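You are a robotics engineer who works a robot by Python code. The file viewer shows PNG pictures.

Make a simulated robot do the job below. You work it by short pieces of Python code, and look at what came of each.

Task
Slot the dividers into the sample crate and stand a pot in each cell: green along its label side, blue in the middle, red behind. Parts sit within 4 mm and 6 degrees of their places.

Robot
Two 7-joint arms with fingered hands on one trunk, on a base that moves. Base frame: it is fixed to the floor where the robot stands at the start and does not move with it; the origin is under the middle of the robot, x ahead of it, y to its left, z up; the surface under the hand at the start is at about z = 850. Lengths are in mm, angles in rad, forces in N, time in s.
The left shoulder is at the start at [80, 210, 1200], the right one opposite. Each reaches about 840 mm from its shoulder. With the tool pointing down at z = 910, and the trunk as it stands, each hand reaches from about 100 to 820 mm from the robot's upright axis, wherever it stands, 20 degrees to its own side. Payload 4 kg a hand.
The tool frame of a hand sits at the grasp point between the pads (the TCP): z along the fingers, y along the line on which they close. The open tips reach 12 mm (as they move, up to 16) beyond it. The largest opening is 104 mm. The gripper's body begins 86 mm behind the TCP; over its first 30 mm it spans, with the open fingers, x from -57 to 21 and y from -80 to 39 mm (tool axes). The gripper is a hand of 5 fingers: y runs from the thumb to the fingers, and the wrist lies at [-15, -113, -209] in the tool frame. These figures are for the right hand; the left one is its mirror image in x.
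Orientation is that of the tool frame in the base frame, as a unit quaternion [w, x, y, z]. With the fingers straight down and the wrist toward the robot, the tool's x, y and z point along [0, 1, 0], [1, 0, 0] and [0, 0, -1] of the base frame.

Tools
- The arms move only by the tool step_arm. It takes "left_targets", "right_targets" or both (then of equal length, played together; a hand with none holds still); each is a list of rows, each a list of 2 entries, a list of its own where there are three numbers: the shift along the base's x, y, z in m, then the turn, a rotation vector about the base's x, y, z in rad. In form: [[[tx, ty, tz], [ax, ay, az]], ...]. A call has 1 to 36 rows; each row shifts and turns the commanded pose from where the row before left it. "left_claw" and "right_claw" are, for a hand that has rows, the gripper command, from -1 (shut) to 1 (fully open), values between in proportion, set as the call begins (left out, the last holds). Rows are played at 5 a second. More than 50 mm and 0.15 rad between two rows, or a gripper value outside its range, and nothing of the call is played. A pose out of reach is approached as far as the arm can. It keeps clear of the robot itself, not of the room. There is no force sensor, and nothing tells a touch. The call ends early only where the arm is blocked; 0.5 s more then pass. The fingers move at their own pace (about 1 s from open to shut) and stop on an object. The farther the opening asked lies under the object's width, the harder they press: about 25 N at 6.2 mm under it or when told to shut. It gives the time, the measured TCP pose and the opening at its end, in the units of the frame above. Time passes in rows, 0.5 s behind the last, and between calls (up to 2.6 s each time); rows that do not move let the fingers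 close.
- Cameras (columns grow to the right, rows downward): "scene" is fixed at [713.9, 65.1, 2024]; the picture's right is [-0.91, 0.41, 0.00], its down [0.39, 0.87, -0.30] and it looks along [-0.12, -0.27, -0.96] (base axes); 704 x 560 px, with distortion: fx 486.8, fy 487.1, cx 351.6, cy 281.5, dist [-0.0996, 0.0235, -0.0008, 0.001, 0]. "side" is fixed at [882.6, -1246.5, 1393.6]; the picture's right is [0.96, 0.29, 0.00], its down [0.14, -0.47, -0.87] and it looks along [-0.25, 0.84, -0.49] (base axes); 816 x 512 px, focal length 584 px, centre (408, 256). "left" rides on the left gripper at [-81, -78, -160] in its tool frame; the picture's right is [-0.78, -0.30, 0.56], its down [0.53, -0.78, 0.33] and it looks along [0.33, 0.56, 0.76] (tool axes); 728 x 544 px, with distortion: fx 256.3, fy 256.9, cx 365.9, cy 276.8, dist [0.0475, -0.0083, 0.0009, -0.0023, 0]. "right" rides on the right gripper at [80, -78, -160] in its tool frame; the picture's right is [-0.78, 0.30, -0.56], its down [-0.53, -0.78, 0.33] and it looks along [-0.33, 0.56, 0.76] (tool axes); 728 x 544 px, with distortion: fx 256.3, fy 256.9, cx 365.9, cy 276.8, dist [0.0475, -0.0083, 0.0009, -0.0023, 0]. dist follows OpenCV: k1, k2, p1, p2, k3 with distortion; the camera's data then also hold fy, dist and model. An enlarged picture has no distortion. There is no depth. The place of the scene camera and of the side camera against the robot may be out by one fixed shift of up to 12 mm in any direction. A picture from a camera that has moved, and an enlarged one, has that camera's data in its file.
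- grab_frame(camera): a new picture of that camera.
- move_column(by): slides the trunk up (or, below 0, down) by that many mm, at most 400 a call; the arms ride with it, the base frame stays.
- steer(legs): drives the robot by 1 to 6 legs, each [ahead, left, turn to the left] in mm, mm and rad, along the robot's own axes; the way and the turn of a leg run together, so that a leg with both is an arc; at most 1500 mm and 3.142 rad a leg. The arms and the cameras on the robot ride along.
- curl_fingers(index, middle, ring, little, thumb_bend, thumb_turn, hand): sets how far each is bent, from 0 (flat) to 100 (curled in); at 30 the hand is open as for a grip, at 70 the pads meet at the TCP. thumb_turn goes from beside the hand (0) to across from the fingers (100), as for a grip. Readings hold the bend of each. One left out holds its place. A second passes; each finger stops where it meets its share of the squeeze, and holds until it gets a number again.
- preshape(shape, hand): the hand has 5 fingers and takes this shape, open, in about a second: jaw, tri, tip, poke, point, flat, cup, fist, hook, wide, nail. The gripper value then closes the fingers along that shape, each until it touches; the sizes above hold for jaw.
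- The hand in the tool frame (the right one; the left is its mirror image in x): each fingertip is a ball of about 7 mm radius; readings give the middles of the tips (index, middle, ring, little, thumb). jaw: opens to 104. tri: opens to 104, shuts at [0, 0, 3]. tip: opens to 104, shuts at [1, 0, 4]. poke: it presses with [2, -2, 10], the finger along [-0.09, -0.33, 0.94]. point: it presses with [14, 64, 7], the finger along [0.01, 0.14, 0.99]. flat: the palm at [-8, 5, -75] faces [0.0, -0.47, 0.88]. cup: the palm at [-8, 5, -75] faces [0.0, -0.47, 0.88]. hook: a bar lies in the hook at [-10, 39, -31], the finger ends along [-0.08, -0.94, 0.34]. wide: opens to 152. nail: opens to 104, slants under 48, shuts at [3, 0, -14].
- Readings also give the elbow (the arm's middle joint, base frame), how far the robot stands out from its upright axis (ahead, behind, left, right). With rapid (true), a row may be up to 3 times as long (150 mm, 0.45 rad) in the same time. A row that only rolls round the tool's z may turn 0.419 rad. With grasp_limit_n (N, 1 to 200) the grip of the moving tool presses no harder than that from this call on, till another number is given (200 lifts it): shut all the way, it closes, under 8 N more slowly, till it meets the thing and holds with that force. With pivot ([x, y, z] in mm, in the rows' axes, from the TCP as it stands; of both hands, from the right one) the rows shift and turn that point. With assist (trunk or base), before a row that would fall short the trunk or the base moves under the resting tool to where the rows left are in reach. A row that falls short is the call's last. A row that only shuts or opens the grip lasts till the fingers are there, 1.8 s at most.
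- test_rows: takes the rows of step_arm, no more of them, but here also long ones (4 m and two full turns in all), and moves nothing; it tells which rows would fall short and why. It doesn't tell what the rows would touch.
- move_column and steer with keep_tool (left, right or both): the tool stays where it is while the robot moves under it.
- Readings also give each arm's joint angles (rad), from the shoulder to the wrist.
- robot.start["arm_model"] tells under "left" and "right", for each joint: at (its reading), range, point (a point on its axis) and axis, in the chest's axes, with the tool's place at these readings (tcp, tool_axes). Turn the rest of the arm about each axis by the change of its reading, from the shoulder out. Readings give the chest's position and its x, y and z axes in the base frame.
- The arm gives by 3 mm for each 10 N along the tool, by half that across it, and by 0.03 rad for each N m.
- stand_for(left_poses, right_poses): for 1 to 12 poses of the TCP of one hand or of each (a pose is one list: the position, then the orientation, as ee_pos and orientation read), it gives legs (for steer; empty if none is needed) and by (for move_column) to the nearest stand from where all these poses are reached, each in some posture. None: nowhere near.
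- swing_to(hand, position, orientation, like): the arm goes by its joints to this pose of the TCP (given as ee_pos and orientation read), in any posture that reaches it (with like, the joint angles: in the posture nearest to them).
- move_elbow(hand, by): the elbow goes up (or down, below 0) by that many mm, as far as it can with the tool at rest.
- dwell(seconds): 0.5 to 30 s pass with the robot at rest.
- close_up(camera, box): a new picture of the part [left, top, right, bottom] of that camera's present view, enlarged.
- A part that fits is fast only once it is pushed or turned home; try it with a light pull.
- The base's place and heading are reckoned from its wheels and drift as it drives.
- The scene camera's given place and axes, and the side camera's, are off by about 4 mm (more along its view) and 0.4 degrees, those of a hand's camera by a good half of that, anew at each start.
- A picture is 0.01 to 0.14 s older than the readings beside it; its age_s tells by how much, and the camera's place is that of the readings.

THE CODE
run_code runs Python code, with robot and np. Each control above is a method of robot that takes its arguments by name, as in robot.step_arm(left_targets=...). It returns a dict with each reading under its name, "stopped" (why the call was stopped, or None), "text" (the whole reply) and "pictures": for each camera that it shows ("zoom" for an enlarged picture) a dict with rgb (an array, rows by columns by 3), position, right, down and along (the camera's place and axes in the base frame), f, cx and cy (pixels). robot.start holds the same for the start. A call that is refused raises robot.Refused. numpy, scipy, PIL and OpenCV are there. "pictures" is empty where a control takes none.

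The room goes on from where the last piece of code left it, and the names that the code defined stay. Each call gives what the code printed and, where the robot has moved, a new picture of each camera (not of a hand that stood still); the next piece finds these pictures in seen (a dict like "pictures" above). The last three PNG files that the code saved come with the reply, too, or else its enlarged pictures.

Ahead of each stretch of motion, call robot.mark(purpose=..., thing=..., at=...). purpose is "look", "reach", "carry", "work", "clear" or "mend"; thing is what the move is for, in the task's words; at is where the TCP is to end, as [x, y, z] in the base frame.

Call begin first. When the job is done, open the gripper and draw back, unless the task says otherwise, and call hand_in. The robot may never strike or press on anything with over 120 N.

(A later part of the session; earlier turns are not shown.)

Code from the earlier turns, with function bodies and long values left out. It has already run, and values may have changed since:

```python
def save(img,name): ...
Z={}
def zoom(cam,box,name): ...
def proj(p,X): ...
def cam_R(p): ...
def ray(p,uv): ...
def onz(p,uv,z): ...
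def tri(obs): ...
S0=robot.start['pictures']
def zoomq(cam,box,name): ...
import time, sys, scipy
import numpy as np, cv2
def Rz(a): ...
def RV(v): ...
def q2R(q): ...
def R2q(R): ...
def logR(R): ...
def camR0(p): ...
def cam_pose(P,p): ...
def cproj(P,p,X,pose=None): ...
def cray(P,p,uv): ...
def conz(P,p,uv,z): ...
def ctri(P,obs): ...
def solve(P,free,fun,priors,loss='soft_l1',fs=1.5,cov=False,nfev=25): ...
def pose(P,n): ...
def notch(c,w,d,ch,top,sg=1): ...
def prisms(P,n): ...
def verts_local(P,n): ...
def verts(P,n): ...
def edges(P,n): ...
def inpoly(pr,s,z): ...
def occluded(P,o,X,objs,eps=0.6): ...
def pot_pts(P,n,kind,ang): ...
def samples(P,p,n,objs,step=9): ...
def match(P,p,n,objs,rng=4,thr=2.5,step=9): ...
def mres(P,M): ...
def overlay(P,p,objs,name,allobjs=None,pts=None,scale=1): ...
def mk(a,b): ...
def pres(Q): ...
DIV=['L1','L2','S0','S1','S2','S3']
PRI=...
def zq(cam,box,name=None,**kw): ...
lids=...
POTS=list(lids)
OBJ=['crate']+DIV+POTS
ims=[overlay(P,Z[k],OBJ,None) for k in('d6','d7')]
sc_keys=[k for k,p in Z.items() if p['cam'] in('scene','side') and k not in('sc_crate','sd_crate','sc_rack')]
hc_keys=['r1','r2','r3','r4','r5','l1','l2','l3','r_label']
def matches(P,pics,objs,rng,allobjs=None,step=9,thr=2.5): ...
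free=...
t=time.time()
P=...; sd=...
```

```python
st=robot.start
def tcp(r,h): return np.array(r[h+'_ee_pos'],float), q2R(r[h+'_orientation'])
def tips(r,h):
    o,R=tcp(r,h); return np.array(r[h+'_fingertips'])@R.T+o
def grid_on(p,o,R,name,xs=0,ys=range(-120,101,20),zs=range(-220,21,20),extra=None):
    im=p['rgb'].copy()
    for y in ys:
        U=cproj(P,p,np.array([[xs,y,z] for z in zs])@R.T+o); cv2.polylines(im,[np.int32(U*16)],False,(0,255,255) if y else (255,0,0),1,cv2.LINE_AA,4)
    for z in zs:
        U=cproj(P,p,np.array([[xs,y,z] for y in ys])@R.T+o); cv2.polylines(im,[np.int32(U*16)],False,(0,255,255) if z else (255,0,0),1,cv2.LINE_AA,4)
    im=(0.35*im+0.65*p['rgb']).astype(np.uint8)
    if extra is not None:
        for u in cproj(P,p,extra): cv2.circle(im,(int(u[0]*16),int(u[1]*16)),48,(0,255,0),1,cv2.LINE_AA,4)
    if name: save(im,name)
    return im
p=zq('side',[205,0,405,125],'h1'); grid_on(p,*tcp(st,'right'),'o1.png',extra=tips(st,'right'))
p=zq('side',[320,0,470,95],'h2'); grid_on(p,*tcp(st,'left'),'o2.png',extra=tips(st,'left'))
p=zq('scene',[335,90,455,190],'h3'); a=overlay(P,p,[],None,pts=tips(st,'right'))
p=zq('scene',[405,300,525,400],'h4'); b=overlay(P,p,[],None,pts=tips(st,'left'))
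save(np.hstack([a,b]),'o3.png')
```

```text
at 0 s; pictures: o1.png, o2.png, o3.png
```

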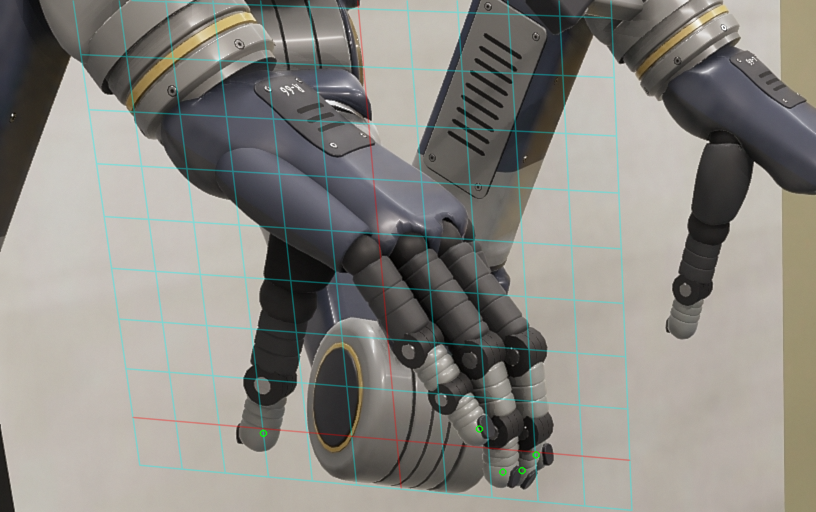

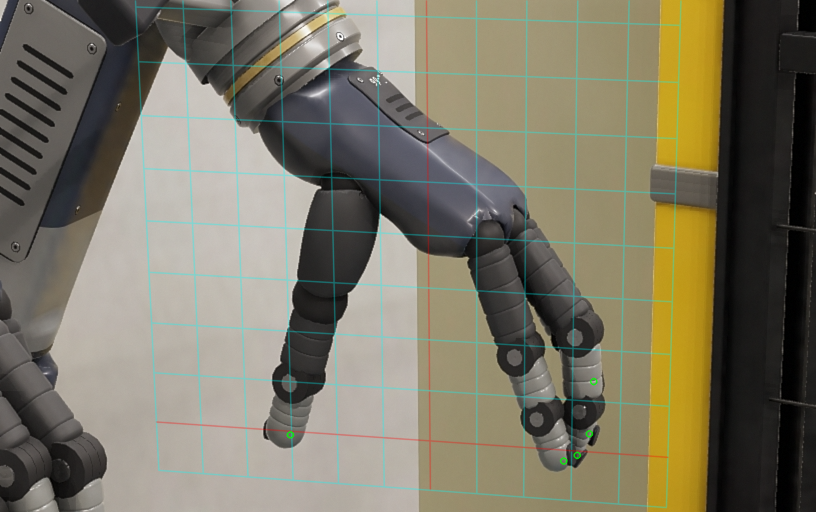

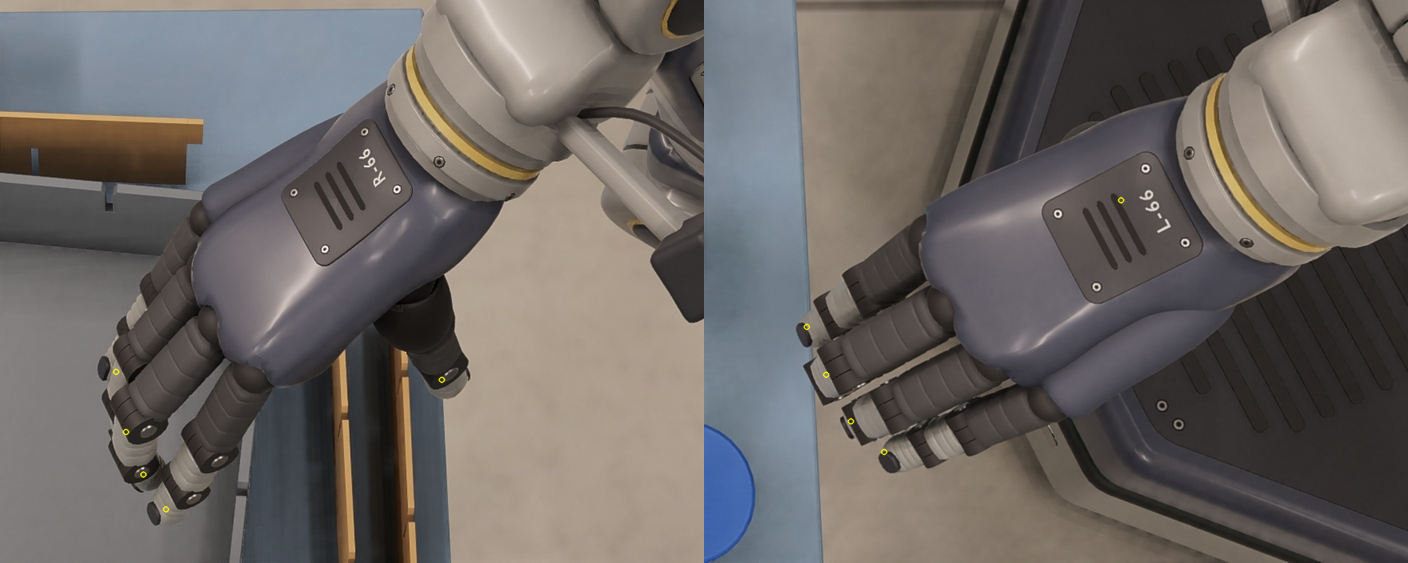

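```python
AM=robot.start['arm_model']
R0=np.array([[0,1,0],[1,0,0],[0,0,-1.]])
def Rh(psi): return Rz(psi)@R0
def fk(h,q):
    m=AM[h]; R=np.eye(3); t=np.zeros(3); pts=[];axs=[]
    for i in range(7):
        a=np.array(m['axis'][i]); a=a/np.linalg.norm(a); p=np.array(m['point'][i])
        pts.append(R@p+t); axs.append(R@a)
        Ri=RV(a*(q[i]-m['at'][i])); t=R@(p-Ri@p)+t; R=R@Ri
    return R@np.array(m['tcp'])+t, R@np.array(m['tool_axes']).T, np.array(pts), np.array(axs)
def ik(h,p,Rt,q0,it=60):
    q=np.array(q0,float); lo,hi=np.array(AM[h]['range']).T; mid=(lo+hi)/2
    for _ in range(it):
        x,R,pts,axs=fk(h,q); e=np.r_[(p-x)/300,logR(Rt@R.T)]
        J=np.vstack([np.cross(axs,x-pts).T/300,axs.T]); Ji=J.T@np.linalg.inv(J@J.T+1e-4*np.eye(6))
        g=-((q-mid)/((hi-lo)/2))**5*0.3
        dq=Ji@e+(np.eye(7)-Ji@J)@g; dq*=min(1,0.3/np.abs(dq).max()); q=np.clip(q+dq,lo,hi)
    x,R,pts,axs=fk(h,q)
    return q,np.linalg.norm(p-x)+300*np.linalg.norm(logR(Rt@R.T)),pts
tc=[conz(P,S0['scene'],uv,P['z0'][0])[0] for uv in[(238,93),(408,92),(426,489),(209,490)]]
d=tc[2]-tc[1]; TH=np.arctan2(d[1],d[0])-np.pi/2; print('table heading',TH)
def uv_(x): return (Rz(-TH)@np.r_[x[0],x[1],0])[:2]
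print([uv_(c) for c in tc])
for n in OBJ: print(n,uv_(P[n]).round(0),end='; ')
CY=P['crate'][5]
def cw(x,y,z=0): o,R=pose(P,'crate'); return o+R@np.array([x,y,z])
z0=P['z0'][0]; rad=np.radians
jobs=[('right','L1',np.r_[P['L1'][:2],z0+42],P['L1'][5]),('right','L2',np.r_[P['L2'][:2],z0+42],P['L2'][5]),('right','L2up',np.r_[P['L2'][:2],z0+120],P['L2'][5]),('right','Lf',cw(39,0,46),CY),('right','Ln',cw(-39,0,46),CY),
('right','S0',np.r_[P['S0'][:2],z0+42],P['S0'][5]),('right','S1',np.r_[P['S1'][:2],z0+42],P['S1'][5]),('right','s-117',cw(0,-117,46),CY+rad(90)),('right','s-39',cw(0,-39,46),CY+rad(90)),
('left','S2',np.r_[P['S2'][:2],z0+42],P['S2'][5]),('left','S3',np.r_[P['S3'][:2],z0+42],P['S3'][5]),('left','s117',cw(0,117,46),CY-rad(90)),('left','s39',cw(0,39,46),CY-rad(90)),
('left','R4',np.r_[P['R4'][:2],z0+78],TH),('left','G3',np.r_[P['G3'][:2],z0+78],CY-rad(45)),('left','B3',np.r_[P['B3'][:2],z0+78],TH),('left','r0',cw(78,0,82),CY-rad(45)),('left','g0',cw(-78,0,82),CY-rad(45)),('left','g0up',cw(-78,0,190),CY-rad(45)),
('right','G0',np.r_[P['G0'][:2],z0+78],TH-rad(15)),('right','G1',np.r_[P['G1'][:2],z0+78],TH+rad(30)),('right','g-78',cw(-78,-78,82),CY+rad(45)),('right','r-156',cw(78,-156,82),CY+rad(45))]
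def stance(u,v,hd,zt,verbose=True):
    b=Rz(TH)@np.array([u,v,0]); ch=np.array([b[0],b[1],zt]); Rb=Rz(hd)
    for h,n,p,psi in jobs:
        q,e,pts=ik(h,Rb.T@(p-ch),Rb.T@Rh(psi),[0,1.0,0,1.5,0,-1.2,0])
        print(f'{h:5s} {n:6s} err {e:5.1f} wristdist {np.linalg.norm(pts[5]-pts[1]):4.0f} elbow u,v,z',np.r_[uv_(Rb@pts[3]+ch),pts[3][2]+zt].round(0),q.round(2))
print(); stance(230,-100,TH,1340)
```

```text
table heading -0.41777922880669105
[array([ 971.448, -592.325]), array([ 473.051, -589.034]), array([473.051, 482.483]), array([968.588, 486.085])]
crate [ 700. -254.]; L1 [ 525. -205.]; L2 [ 496. -228.]; S0 [ 716. -493.]; S1 [677.   0.]; S2 [598. 340.]; S3 [938. 339.]; G0 [ 899. -537.]; G1 [905. -14.]; G2 [802.  59.]; G3 [568.  53.]; G4 [554. 158.]; B0 [ 895. -418.]; B1 [ 906. -231.]; B2 [681. 112.]; B3 [537. 263.]; B4 [541. 422.]; R0 [ 752. -545.]; R1 [ 916. -137.]; R2 [850. 160.]; R3 [867. 310.]; R4 [875. 406.]; 
right L1     err   0.0 wristdist  273 elbow u,v,z [ 145. -361. 1093.] [-0.29 -0.54 -0.23  2.07 -0.45 -0.98  0.59]
right L2     err   0.0 wristdist  257 elbow u,v,z [ 115. -378. 1120.] [-0.33 -0.69 -0.16  2.13 -0.46 -0.89  0.62]
right L2up   err   0.0 wristdist  188 elbow u,v,z [ 121. -375. 1114.] [-0.32 -0.65 -0.22  2.37 -0.43 -1.16  0.51]
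right Lf     err   0.0 wristdist  396 elbow u,v,z [ 334. -306. 1041.] [-0.13  0.16 -0.02  1.57 -0.17 -1.11  0.3 ]
right Ln     err   0.0 wristdist  339 elbow u,v,z [ 260. -317. 1044.] [-0.14 -0.1  -0.09  1.81 -0.23 -1.11  0.38]
right S0     err   0.0 wristdist  566 elbow u,v,z [ 448. -503. 1161.] [ 0.88  0.96 -0.97  0.56  1.38 -1.59 -2.  ]
right S1     err   0.0 wristdist  492 elbow u,v,z [ 458. -301. 1081.] [-0.13  0.58 -0.61  1.09  0.86 -1.21 -1.02]
right s-117  err   0.0 wristdist  480 elbow u,v,z [ 388. -480. 1108.] [ 1.04  0.71 -1.14  1.16  1.28 -1.49 -1.56]
right s-39   err   0.0 wristdist  465 elbow u,v,z [ 399. -438. 1085.] [ 0.85  0.59 -1.    1.24  1.12 -1.47 -1.41]
left  S2     err   0.0 wristdist  382 elbow u,v,z [ 320.  112. 1040.] [ 0.62  0.1   0.35  1.63  0.5  -1.35 -0.99]
left  S3     err  38.8 wristdist  592 elbow u,v,z [ 539.  219. 1182.] [ 0.43  1.08 -0.04  0.21  0.34 -0.72 -0.55]
left  s117   err   0.0 wristdist  511 elbow u,v,z [ 487.  134. 1100.] [ 0.05  0.69 -0.73  0.98  1.05 -1.29 -1.25]
left  s39    err   0.0 wristdist  530 elbow u,v,z [ 497.   84. 1109.] [-0.2   0.74 -0.61  0.85  0.99 -1.2  -1.16]
left  R4     err   0.0 wristdist  585 elbow u,v,z [ 519.  246. 1175.] [ 0.58  1.05  0.12  0.33  0.35 -0.89 -0.82]
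left  G3     err   0.0 wristdist  287 elbow u,v,z [ 225.  110. 1051.] [-0.03 -0.21  0.19  2.01  0.59 -1.46 -1.01]
left  B3     err   0.0 wristdist  285 elbow u,v,z [ 219.   74. 1055.] [ 0.28 -0.27  0.55  2.02  0.6  -1.33 -0.8 ]
left  r0     err   0.0 wristdist  533 elbow u,v,z [ 491.   30. 1116.] [-0.45  0.79 -0.33  0.83  0.38 -0.97 -0.25]
left  g0     err   0.0 wristdist  414 elbow u,v,z [ 389.   81. 1052.] [-0.46  0.35 -0.44  1.49  0.15 -1.17  0.01]
left  g0up   err   0.0 wristdist  375 elbow u,v,z [ 446.   68. 1077.] [-0.38  0.56 -0.56  1.66  0.25 -1.49  0.12]
right G0     err   0.0 wristdist  561 elbow u,v,z [ 516. -388. 1140.] [ 0.38  0.9   0.13  0.6   0.05 -0.87 -0.25]
right G1     err   0.0 wristdist  589 elbow u,v,z [ 546. -212. 1185.] [-0.4   1.09 -0.15  0.27  0.22 -0.71 -0.13]
right g-78   err   0.0 wristdist  316 elbow u,v,z [ 273. -296. 1042.] [ 0.25 -0.06  0.14  1.9   0.56 -1.51 -1.  ]
right r-156  err   0.0 wristdist  463 elbow u,v,z [ 406. -400. 1072.] [ 0.7   0.52 -0.35  1.25  0.73 -1.41 -1.03]
at 0 s; pictures: none, as the robot has not moved
```

```python
lib2=r'''
def dense(pts,rad=40,n=24):
    pts=[np.array(p,float) for p in pts]; out=[pts[0]]
    for i in range(1,len(pts)-1):
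        a,b,c=pts[i-1],pts[i],pts[i+1]; la=np.linalg.norm(b-a); lc=np.linalg.norm(c-b)
        rr=rad[i-1] if hasattr(rad,'__len__') else rad
        ra,rc=rr if hasattr(rr,'__len__') else (rr,rr)
        ra=min(ra,la*(1 if i==1 else .5)); rc=min(rc,lc*(1 if i==len(pts)-2 else .5))
        s=b+(a-b)*ra/max(la,1e-9); e=b+(c-b)*rc/max(lc,1e-9)
        out+=list(np.linspace(out[-1],s,n)[1:])
        out+=[(1-t)**2*s+2*t*(1-t)*b+t*t*e for t in np.linspace(0,1,n)[1:]]
    out+=list(np.linspace(out[-1],pts[-1],n)[1:])
    return np.array(out)
def traj(p0,Ra,wps,Rb,v=45,w=0.13,rad=40,span=(0,1),up=1.5,dn=2.5,N=None):
    """poses (one for each row, without the first) along a rounded path with soft start and stop"""
    D=dense([p0]+list(wps),rad); s=np.r_[0,np.cumsum(np.linalg.norm(np.diff(D,axis=0),axis=1)+1e-9)]
    S=np.linspace(0,s[-1],400); D=np.stack([np.interp(S,s,D[:,k]) for k in range(3)],1); f=S/S[-1]
    rv=logR(Rb@Ra.T); a=np.clip((f-span[0])/(span[1]-span[0]),0,1); a=0.6*a+0.4*a*a*(3-2*a) if span!=(0,1) else a
    c=np.r_[0,np.cumsum(np.maximum(np.diff(S)/v,np.diff(a)*np.linalg.norm(rv)/w)+1e-9)]
    n=N or max(1,int(np.ceil(c[-1]+(up+dn)/2*min(1,np.sqrt(c[-1]*1.0)))))
    t=np.linspace(0,n,n*50+1); vel=np.minimum(1,np.minimum(t/up,(n-t)/dn))+1e-6; cum=np.cumsum(vel); cum=(cum-cum[0])/(cum[-1]-cum[0])*c[-1]
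    ck=cum[50::50]
    return [(np.array([np.interp(x,c,D[:,k]) for k in range(3)]),RV(rv*np.interp(x,c,a))@Ra) for x in ck]
def torows(p0,Ra,T):
    rows=[]
    for p,R in T:
        rows.append([[float(x) for x in (p-p0)/1000],[float(x) for x in logR(R@Ra.T)]]); p0,Ra=p,R
    return rows
ZR=[[0.,0.,0.],[0.,0.,0.]]
def claw(gap): return float(np.clip(gap/52-1,-1,1))
def show(r,hs=('left','right')):
    print('t',r['clock'],'stopped',r['stopped'])
    for h in hs:
        p,R=tcp(r,h); print(' ',h,p,'psi %.2f'%np.degrees(np.arctan2(R[1,1],R[0,1])),'z axis',R[:,2].round(3),'gap',r[h+'_finger_gap'],'elbow',r[h+'_elbow'],'q',np.round(r[h+'_joint angles'],2))
'''
open('lib2.py','w').write(lib2); exec(lib2)
cur=robot.start
LOG=[]
def step(left=None,right=None,lc=None,rc=None,quiet=False,**kw):
    global cur
    a={}
    if left is not None and right is not None:
        n=max(len(left),len(right)); left=left+[ZR]*(n-len(left)); right=right+[ZR]*(n-len(right))
    if left is not None: a['left_targets']=left
    if right is not None: a['right_targets']=right
    if lc is not None: a['left_claw']=lc
    if rc is not None: a['right_claw']=rc
    cur=robot.step_arm(**a,**kw); LOG.append(cur)
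    if not quiet: show(cur,[h for h,x in(('left',left),('right',right)) if x is not None])
    return cur
def plan(h,wps,Rb,**kw):
    p,R=tcp(cur,h); return torows(p,R,traj(p,R,wps,Rb,**kw))
g=np.r_[P['L1'][:2],z0+49.4-8]
rows=plan('right',[g+[0,0,45]],Rh(P['L1'][5]))
print(len(rows),robot.test_rows(right_targets=rows)['text'])
robot.mark(purpose='reach',thing='long divider',at=[float(x) for x in g])
cur=robot.preshape(shape='tri',hand='right'); print(cur['right_fingertips'],cur['right_bend'])
step(right=rows,rc=claw(14)); print(cur['right_fingertips'],cur['right_bend']); print(cur['text'])
```

```text
7 every row is in reach
right fingertips at the last pose, as now bent (base frame): [[451.0, -418.0, 935.0], [445.0, -434.0, 934.0], [439.0, -450.0, 938.0], [431.0, -463.0, 957.0], [341.0, -378.0, 936.0]]
[[7.8, 57.7, 3.3], [-9.3, 58.7, 3.3], [-25.3, -8.4, -50.2], [-36.3, -10.3, -54.0], [-0.7, -59.6, 1.7]] [31.0, 30.0, 92.0, 92.0, 30.0, 97.0]
t 3.5 stopped None
  right [ 395.1 -400.5  938.6] psi -23.00 z axis [-0.004 -0.005 -1.   ] gap 14.2 elbow [65.2, -365.1, 940.6] q [ 1.55  0.57 -1.08  2.11  0.47 -1.66  0.25]
[[8.6, 14.6, 3.9], [-9.3, 14.3, 2.6], [-25.7, -6.7, -54.9], [-35.5, -7.7, -62.5], [-0.2, -14.3, 2.9]] [65.0, 65.0, 95.0, 96.0, 65.0, 100.0]
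clock: 3.5
left_ee_pos: [494.9, 2.0, 1106.0]
left_orientation: [-0.002, 0.707, 0.707, 0.001]
left_finger_gap: 103.7
left_shape: jaw
left_bend: [30.0, 30.0, 30.0, 30.0, 30.0, 97.0]
left_fingertips: [[-6.4, 58.5, 2.8], [10.8, 59.5, 4.3], [28.5, 59.8, -0.5], [42.6, 57.6, -18.5], [-0.8, -60.3, 1.3]]
left_joint angles: [-0.81, 1.087, 0.311, 1.672, -0.688, -2.014, 0.047]
left_elbow: [252.8, 20.6, 1043.7]
right_ee_pos: [395.1, -400.5, 938.6]
right_orientation: [0.001, 0.834, 0.552, -0.003]
right_finger_gap: 14.2
right_shape: tri
right_bend: [65.0, 65.0, 95.0, 96.0, 65.0, 100.0]
right_fingertips: [[8.6, 14.6, 3.9], [-9.3, 14.3, 2.6], [-25.7, -6.7, -54.9], [-35.5, -7.7, -62.5], [-0.2, -14.3, 2.9]]
right_joint angles: [1.55, 0.571, -1.075, 2.107, 0.473, -1.658, 0.248]
right_elbow: [65.2, -365.1, 940.6]
right joints allow a turn about the tool's z of: [0.698, -3.665]
trunk travel left (down, up): [-575.0, 265.0]
robot x, y, heading: [4.0, 2.9, -0.004]
stands out: [570.0, 270.0, 300.0, 466.0]
chest position: [2.7, -1.3, 1199.7]
chest axes: [[1.0, 0.0, -0.002], [0.0, 1.0, 0.0015], [0.002, -0.0015, 1.0]]
at 4 s; pictures: scene, right, side
```

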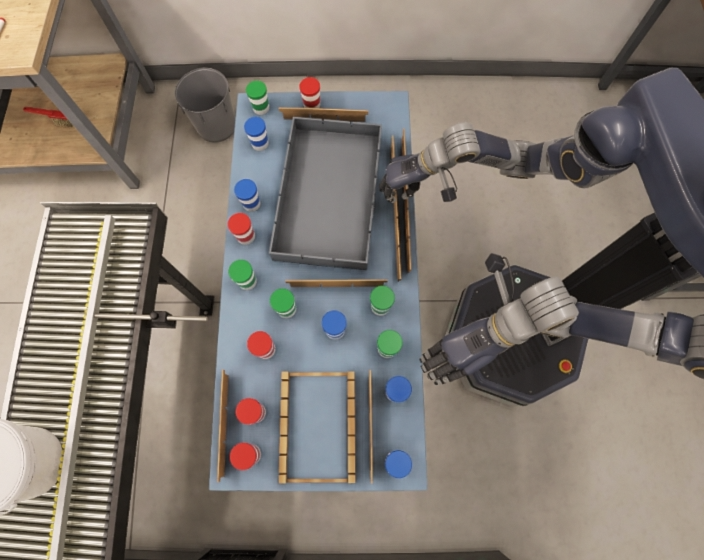

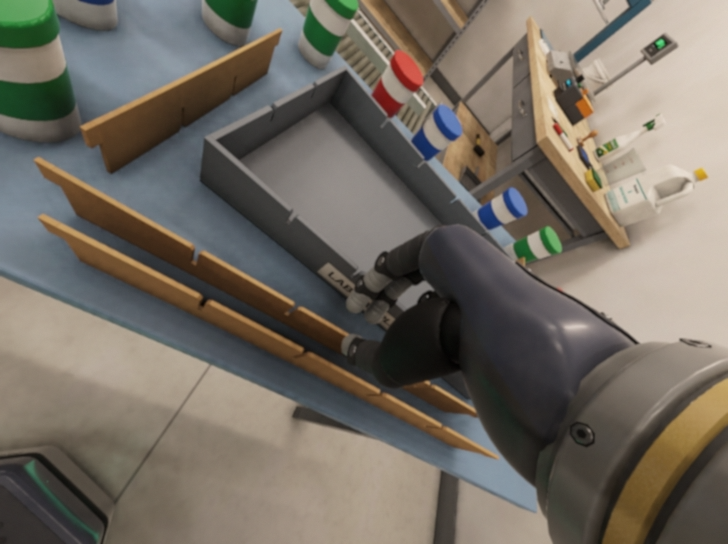

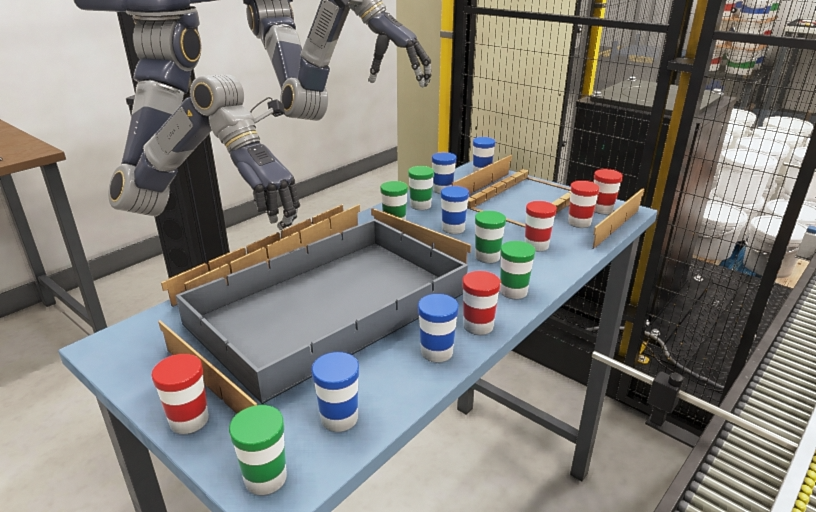

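```python
def ballpts(c,r,p,n=24):
    o=cam_pose(P,p)[0]; d=(c-o)/np.linalg.norm(c-o); a=np.cross(d,[0.1,0.2,1]); a/=np.linalg.norm(a); b=np.cross(d,a)
    t=np.linspace(0,2*np.pi,n,endpoint=False); return c+r*(np.outer(np.cos(t),a)+np.outer(np.sin(t),b))
def drawballs(im,p,C,r=7.2):
    for c in C:
        U=cproj(P,p,ballpts(c,r,p))
        for u in U: cv2.circle(im,(int(u[0]*16),int(u[1]*16)),12,(0,255,0),-1,cv2.LINE_AA,4)
    return im
A1=[zq('right',b,shot='sh1') for b in([20,20,300,230],[20,150,320,374],[200,40,480,250],[300,300,540,480],[290,240,440,352])]
T=tips(cur,'right')[[0,1,4]]
a=drawballs(overlay(P,A1[4],OBJ,None),A1[4],T)
b=overlay(P,A1[1],OBJ,None)
save(np.hstack([a,b]),'o1.png')
p=zq('side',[215,160,355,248]); save(drawballs(overlay(P,p,OBJ,None),p,T),'o2.png')
p=zq('scene',[350,135,470,230]); save(drawballs(overlay(P,p,OBJ,None),p,T),'o3.png')
```

```text
at 4 s; pictures: o1.png, o2.png, o3.png
```

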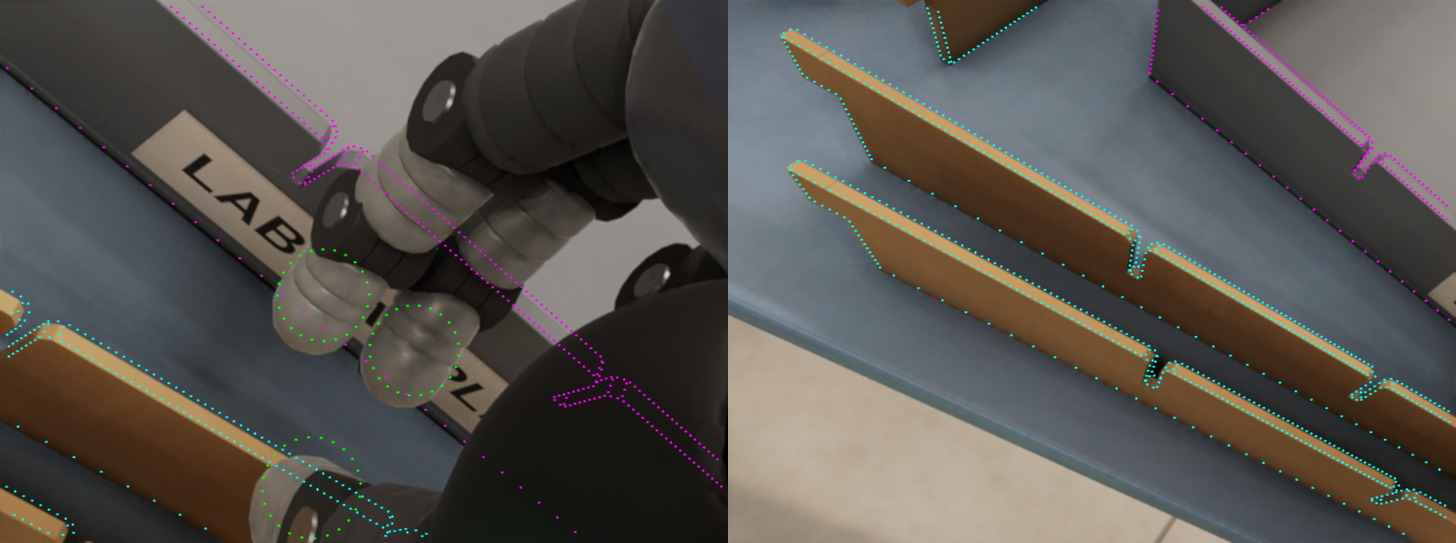

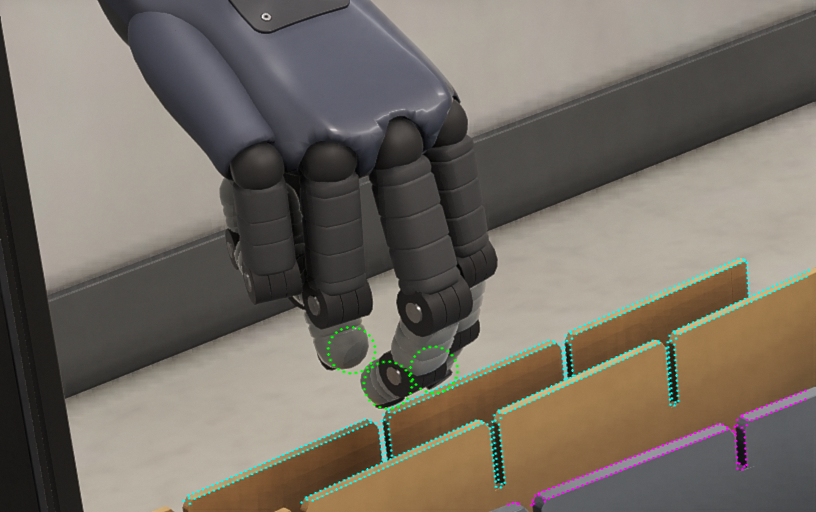

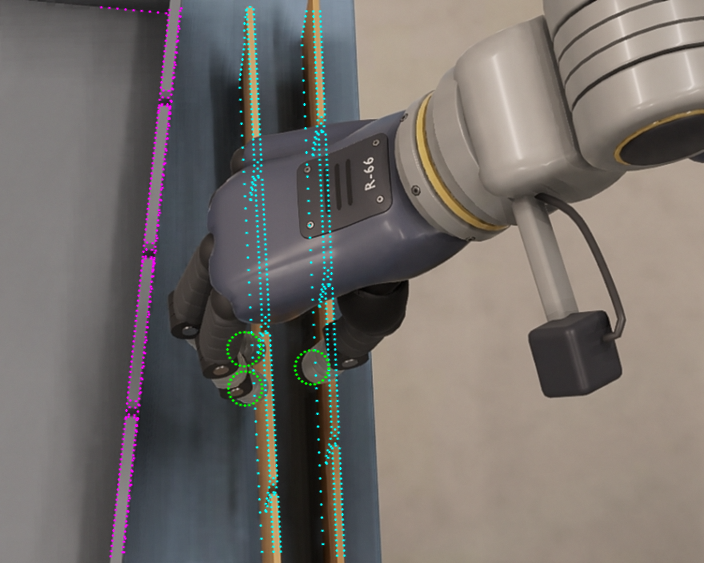

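```python
lib3=r'''
def hand_caps(tipsT,h):
    """spheres (centre, radius) of the hand in the tool frame"""
    sx=1 if h=='right' else -1; m=np.array([sx,1,1.]); S=[]
    def cap(a,b,ra,rb):
        n=max(2,int(np.linalg.norm(b-a)/5)+1)
        for t in np.linspace(0,1,n): S.append(np.r_[a+(b-a)*t,ra+(rb-ra)*t])
    K=np.array([[12,24,-84],[-10,27,-87],[-31,23,-84],[-49,13,-80.]])*m; fl=np.array([-15,-62,-148.])*m
    for i in range(4):
        t=np.array(tipsT[i],float); k=K[i]; cap(fl+(k-fl)*[.4,0,0],k,24,12)
        l1,l2=(46,47) if i<3 else (38,41); d=t-k; L=np.linalg.norm(d); e=d/L
        if L<60: l2=36
        L=min(L,l1+l2-.1); a=(l1*l1-l2*l2+L*L)/(2*L); n=np.array([0,e[2],-e[1]]); n/=np.linalg.norm(n)
        pip=k+e*a+n*np.sqrt(max(l1*l1-a*a,0)); cap(k,pip,10,10)
        dip=pip+(t-pip)*.58+n*3; cap(pip,dip,10,9); cap(dip,t,9,7.5)
    t=np.array(tipsT[4],float); b=np.array([8,-35,-100.])*m; j=b+(t-b)*.8+np.array([0,-6*np.clip((t[1]+60)/45,0,1),0]); mid=b+(t-b)*.45+np.array([0,-8*np.clip((t[1]+60)/45,0,1),0])
    cap(b,mid,16,12); cap(mid,j,11,10); cap(j,t,10,8)
    cap(fl,np.array([-15,-113,-209.])*m,38,45)
    return np.array(S)
def tcpw(P,r,h,base):
    p,R=tcp(r,h); b=P[base]; Rb=RV(b[3:]); return Rb@p+b[:3],Rb@R
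def tow(P,X,base): b=P[base]; return np.asarray(X,float)@RV(b[3:]).T+b[:3]
def robot_spheres(P,r,base,own=None):
    S=[]
    for h in('left','right'):
        o,R=tcpw(P,r,h,base); s=hand_caps(r[h+'_fingertips'],h); sx=1 if h=='right' else -1
        if h==own: S.append(np.c_[s[:,:3]@R.T+o,s[:,3]]); continue
        s=np.vstack([s,[[sx*(90-k*9),-90-k*3,-172-k*3,26 if k==0 else 13] for k in range(10)]])
        S.append(np.c_[s[:,:3]@R.T+o,s[:,3]])
        w=o+R@np.array([-15*sx,-113,-209]); e=tow(P,r[h+'_elbow'],base)
        sh=tow(P,np.array(r['chest position'])+np.array(r['chest axes']).T@np.array([77,-210*sx,0]),base)
        S.append(np.c_[np.linspace(w,e,16),np.linspace(48,58,16)]); S.append(np.c_[np.linspace(e,sh,16),np.full(16,60)])
    return np.vstack(S)
def addmask(P,p,r,base,grow=2):
    S=robot_spheres(P,r,base,own=p['cam']); o,R=cam_pose(P,p); Hh,W=p['rgb'].shape[:2]
    yy,xx=np.mgrid[2:Hh+2:4,2:W+2:4]; _,d=cray(P,p,np.c_[xx.ravel(),yy.ravel()])
    c=S[:,:3]-o; L=np.linalg.norm(c,axis=1); ca=np.sqrt(np.clip(1-((S[:,3]+grow)/L)**2,0,1))
    m=((d@(c/L[:,None]).T)>ca).any(1).reshape(xx.shape)
    p['mask']=np.kron(m,np.ones((4,4),bool))[:Hh,:W].astype(bool); return p
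'''
open('lib3.py','w').write(lib3); exec(lib3)
P['b0']=np.zeros(6); BASE='b0'
def showmask(p,im=None):
    im=p['rgb'].copy() if im is None else im
    cs,_=cv2.findContours(p['mask'].astype(np.uint8),cv2.RETR_LIST,cv2.CHAIN_APPROX_NONE); cv2.drawContours(im,cs,-1,(255,80,0),1); return im
for k in hc_keys: addmask(P,Z[k],st,'b0'); Z[k]['shot']='sh0'+Z[k]['cam'][0]
for k in sc_keys: addmask(P,Z[k],st,'b0')
for p in A1: addmask(P,p,cur,'b0')
for k in('sh0r','sh0l','sh1'): P[k]=np.zeros(6)
# tip sightings: (picture, world point, pixel, sigma px)
TIPOBS=[(A1[4],T[0],(322,306),6),(A1[4],T[1],(410,358),6),(A1[4],T[2],(303,508),8)]
pf=seen['right']; pf['cam']='right'; addmask(P,pf,cur,'b0')
ps=zq('side',[215,160,355,248]); addmask(P,ps,cur,'b0')
save(np.vstack([np.pad(showmask(pf),((0,0),(0,88),(0,0))),showmask(ps)]),'o1.png')
TIPOBS+=[(ps,T[2],(345,346),3),(ps,T[1],(385,383),3),(Z['h1'],tips(st,'right')[4],(260,431),2.5),(Z['h2'],tips(st,'left')[4],(286,429),2.5),(Z['h2'],tips(st,'left')[0],(558,453),3)]
def tipres(Q): return np.concatenate([(cproj(Q,{k:v for k,v in p.items() if k!='shot'},X)[0]-uv)/s for p,X,uv,s in TIPOBS])
print(tipres(P))
Mfix=matches(P,[Z[k] for k in sc_keys+hc_keys],OBJ,2.5,step=14)
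SHP=[.35,.35,.35,.001,.001,.001]
free2={**free,'sh0r':None,'sh0l':None,'sh1':None}; free2['cd']=[0,1,2,4]; 
for k in('dd','sch'): free2.pop(k)
PRI2={**PRI,'cd':(np.r_[P['cd'][:4],78,P['cd'][5:]],[9,9,9,9,.1,9,9,9,9])}
def shotpri(Q,k,p):
    c=Q[k]; return c/np.array(SHP)
for rng in(8,4,3):
    M1=matches(P,A1,OBJ,rng,step=12)
    P,r,sd=solve(P,free2,lambda Q:np.r_[mres(Q,Mfix+M1)/1.5,tipres(Q)],{**PRI2,**{k:(0,SHP) for k in('sh0r','sh0l','sh1')}},fs=1,nfev=3)
    print(rng,np.median(np.abs(mres(P,M1))))
for k in free2:
    if k not in POTS: print(k,P[k],sd[k])
print(tipres(P))
save(np.hstack([drawballs(overlay(P,A1[4],OBJ,None),A1[4],T),overlay(P,A1[1],OBJ,None)]),'o2.png')
```

```text
[ 0.145 -1.919  0.629 -1.375  1.019 -2.661  2.063  1.273  0.801  0.556  1.18   0.736  1.571  2.171  1.753  2.524]
8 0.24101366219979609
4 0.23523678996574016
3 0.23407738115195256
shift [ 9.748 -1.747  3.87 ] [2.121 2.379 2.491]
z0 [851.564] [0.49]
cd [122.161 200.236  54.328   5.013  78.076   3.555  16.07    2.177   4.318] [0.074 0.119 0.032 0.05 ]
ld [202.149 194.256] [0.139 0.144]
sd [124.09  116.269] [0.108 0.102]
pd [28.21  11.398 23.105 26.5   84.883] [0.028 0.065 0.034 0.059]
crate [ 538.063 -516.021    0.       0.       0.      -0.531] [0.54  0.561 0.001]
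L1 [ 397.537 -400.635    0.       0.       0.      -0.404] [0.457 0.533 0.001]
L2 [ 362.401 -410.339    0.       0.       0.      -0.416] [0.463 0.539 0.001]
S0 [ 455.342 -741.537    0.       0.       0.       1.101] [0.766 0.584 0.001]
S1 [ 620.265 -274.6      0.       0.       0.       1.155] [0.444 0.597 0.001]
S2 [685.859  67.86    0.      0.      0.     -0.418] [0.656 0.717 0.002]
S3 [996.535 -70.924   0.      0.      0.     -0.403] [0.611 0.982 0.002]
cam_scene [-2.294  0.35   1.27   0.001  0.005  0.002] [2.264 2.274 2.47  0.    0.001 0.001]
cam_right [ 0.109 -0.54   4.701  0.005 -0.002  0.003] [0.512 0.405 0.559 0.001 0.001 0.001]
cam_left [-0.636 -0.17  -1.277  0.002  0.001 -0.002] [0.61  0.658 0.597 0.001 0.001 0.001]
cam_side [ 0.348 -1.433 -1.457  0.003 -0.001 -0.   ] [2.231 2.343 2.47  0.    0.001 0.001]
sh0r [ 0.082 -0.154 -0.387  0.     0.001 -0.001] [0.26  0.27  0.259 0.001 0.001 0.001]
sh0l [ 0.004  0.014  0.041  0.     0.    -0.   ] [0.343 0.343 0.345 0.001 0.001 0.001]
sh1 [-0.058  0.162  0.278 -0.001 -0.     0.   ] [0.266 0.262 0.257 0.001 0.001 0.001]
[-0.257 -0.59   0.313 -0.025  0.693 -1.458  0.713  0.181 -0.579 -0.564 -0.078 -0.181  0.218  1.245  0.567  1.722]
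at 4 s; pictures: o1.png, o2.png
```

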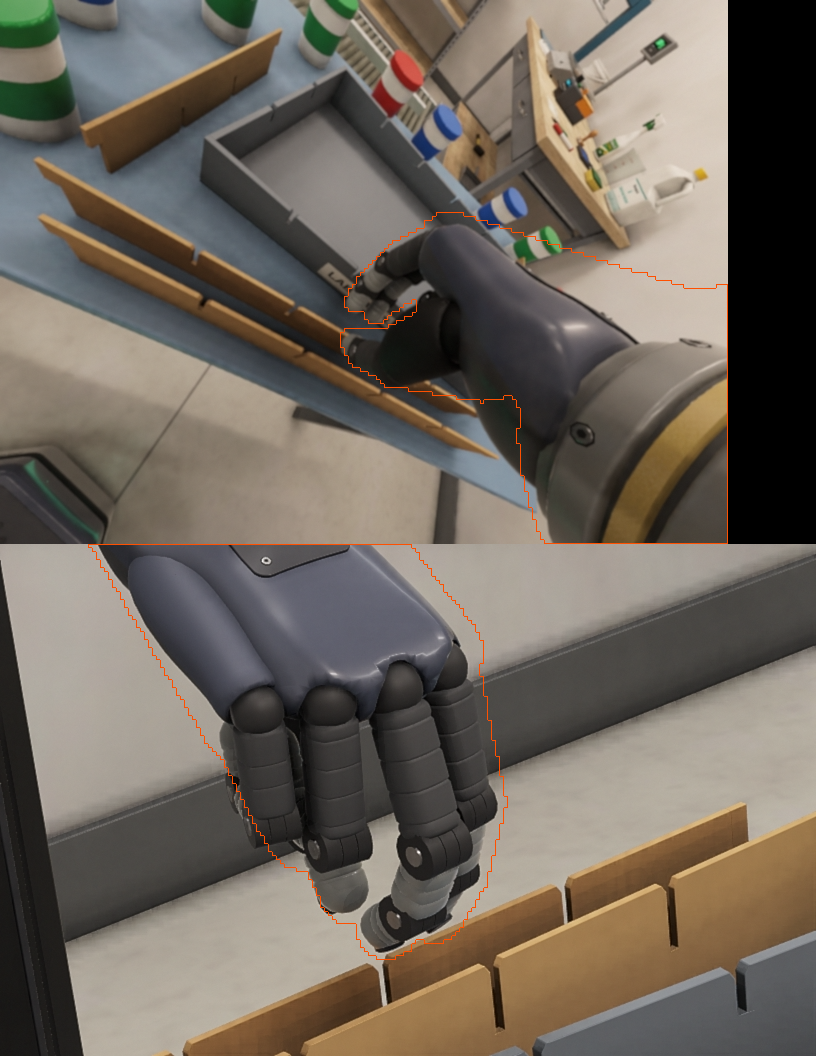

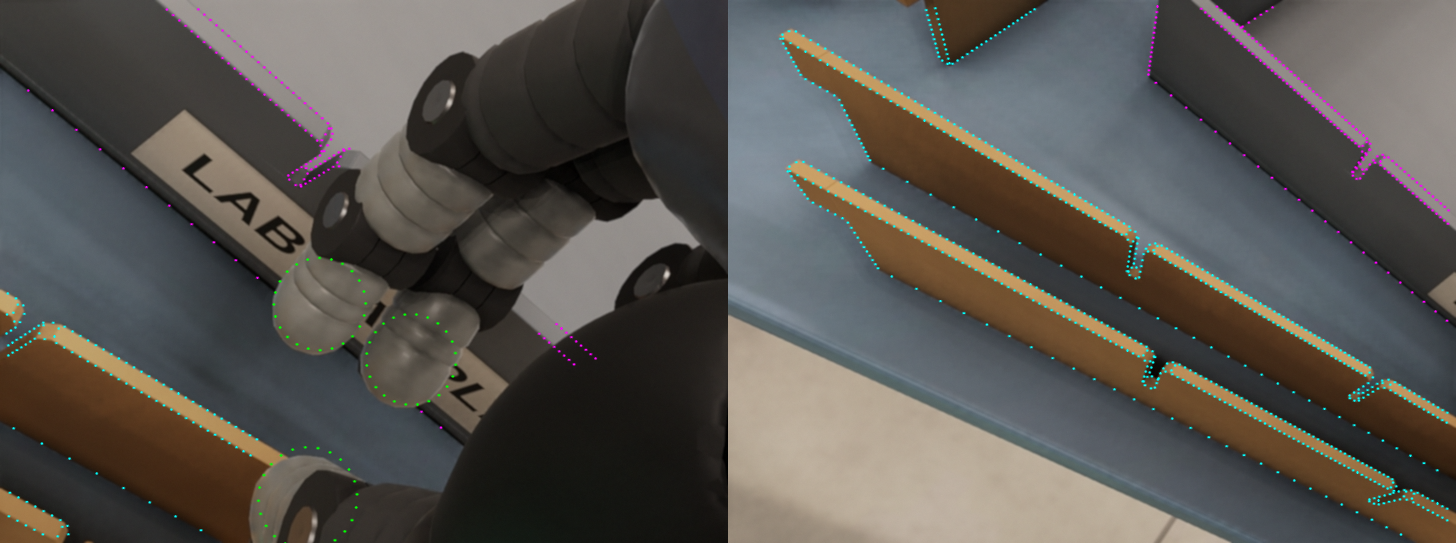

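```python
o,R=tcpw(P,cur,'right',BASE)
def around(cam,X,half,**kw):
    ref=dict(seen[cam]) if cam in seen else dict(S0[cam]); ref['cam']=cam; ref.pop('_R',None); ref.update(kw)
    u=cproj(P,ref,X)[0]; Hh,W=ref['rgb'].shape[:2]; hw=half; hh=half*Hh/W
    cx=np.clip(u[0],hw,W-hw); cy=np.clip(u[1],hh,Hh-hh)
    return zq(cam,[cx-hw,cy-hh,cx+hw,cy+hh],**kw)
pa=around('scene',o+R@[0,0,-15],30); pb=around('side',o+R@[0,0,-15],40); pc=zq('right',[315,235,475,385],shot='sh1')
save(pa['rgb'],'o1.png');save(pb['rgb'],'o2.png');save(pc['rgb'],'o3.png')
```

```text
at 4 s; pictures: o1.png, o2.png, o3.png
```

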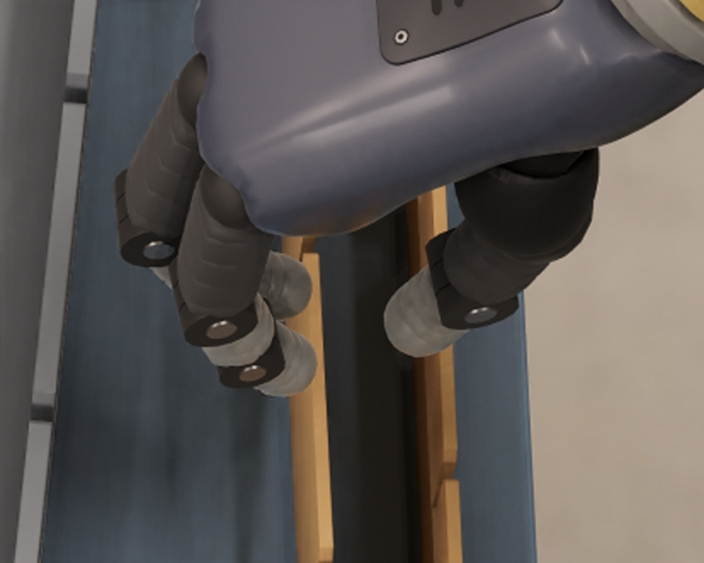

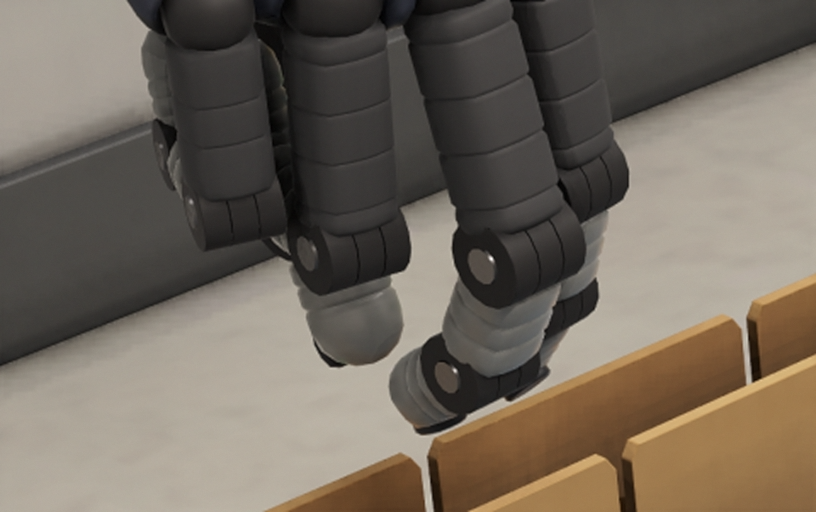

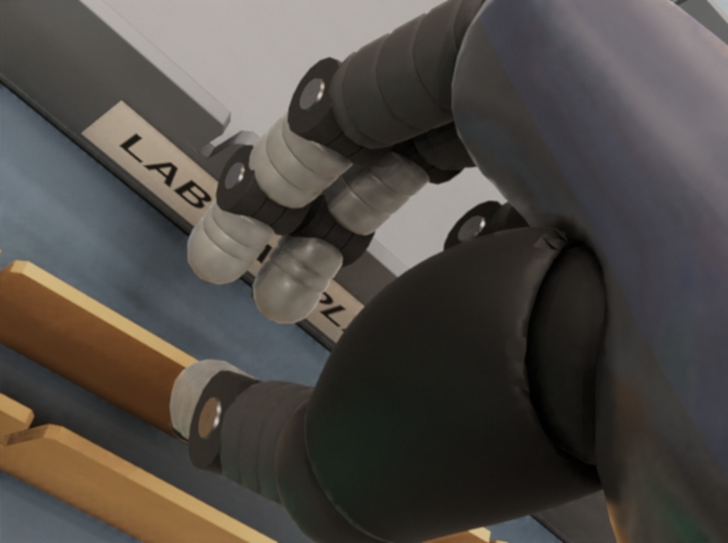

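```python
def tl(X): return (X-o)@R
for n,obs in dict(iPIP=[(pa,(222,329)),(pc,(313,93))],iDIP=[(pa,(253,373)),(pc,(235,176))],thIP=[(pa,(481,315)),(pc,(211,417))],
   itip=[(pa,(284,364)),(pc,(221,251))],mtip=[(pa,(278,288)),(pc,(286,290)),(pb,(426,388))],ttip=[(pa,(420,321)),(pb,(356,321)),(pc,(207,397))]).items():
    X,e=ctri(P,obs); print(n,tl(X),e)
def onplane_tool(p,uv,x):
    oo,d=cray(P,p,uv); a=tl(oo); d=d[0]@R; return a+d*(x-a[0])/d[0]
for n,uv,x in[('mPIP',(482,265),-21),('mDIP',(447,375),-18),('rPIP',(306,254),-38)]: print(n,onplane_tool(pb,uv,x))
print('mPIP+',onplane_tool(pa,(157,250),-3))
for n in('L1','L2'): print(n,tl(pose(P,n)[0]+[0,0,49.4]))
```

```text
iPIP [ 20.165  29.132 -35.403] [0.15, 0.15]
iDIP [ 18.176  20.934 -10.881] [0.18, 0.18]
thIP [  9.24  -26.623 -17.747] [0.27, 0.27]
itip [ 9.048 12.93   3.41 ] [0.34, 0.34]
mtip [-8.798 13.301  3.432] [0.32, 0.18, 0.35]
ttip [  0.211 -16.448   2.875] [0.09, 0.66, 0.58]
mPIP [-21.     48.074 -35.122]
mDIP [-18.     31.312  -8.216]
rPIP [-38.     23.085 -35.654]
mPIP+ [ -3.     41.032 -25.601]
L1 [ 1.058  2.358 37.626]
L2 [-21.604 -26.193  37.811]
at 4 s; pictures: none, as the robot has not moved
```

```python
def planw(h,wps,Rb,start=None,**kw):
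    p,R=start if start is not None else tcpw(P,cur,h,BASE)
    T=traj(p,R,wps,Rb,**kw); Rb_=RV(P[BASE][3:]).T
    return torows(Rb_@p,Rb_@R,[(Rb_@a,Rb_@b) for a,b in T])
def tob(X): b=P[BASE]; return [float(x) for x in RV(b[3:]).T@(np.asarray(X)-b[:3])]
z0=P['z0'][0]; HD=P['dd'][1]
c,Rd=pose(P,'L1'); g=c+Rd@[1.8,0,HD-3.5]
rows=planw('right',[g+[0,0,16],g],Rh(P['L1'][5]),v=14,rad=8,span=(0,.6))
print(np.round([r[0] for r in rows],4))
step(right=rows,rc=claw(10))
o,R=tcpw(P,cur,'right',BASE); print(g,[tl(pose(P,n)[0]+[0,0,HD]) for n in('L1','L2')],cur['right_fingertips'])
pc=zq('right',[290,260,430,380]); addmask(P,pc,cur,BASE); save(overlay(P,pc,OBJ,None),'o1.png')
pa=around('scene',o,45); save(pa['rgb'],'o2.png')
```

```text
[[ 0.001 -0.    -0.005]
 [ 0.002 -0.    -0.013]
 [ 0.001 -0.    -0.013]
 [ 0.    -0.    -0.008]
 [ 0.     0.    -0.003]]
t 4.8 stopped None
  right [ 399.4 -401.1  896.6] psi -23.26 z axis [-0.001  0.002 -1.   ] gap 10.2 elbow [56.5, -317.0, 918.2] q [ 1.61  0.4  -1.12  2.05  0.35 -1.54  0.12]
[ 399.192 -401.343  897.477] [array([-0.304, -1.902, -4.374]), array([-23.092, -30.352,  -4.351])] [[9.3, 11.4, 3.9], [-9.4, 12.3, 3.4], [-24.5, -7.7, -56.3], [-36.6, -8.3, -61.7], [-0.6, -13.0, 3.6]]
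at 5 s; pictures: scene, right, side, o1.png, o2.png
```

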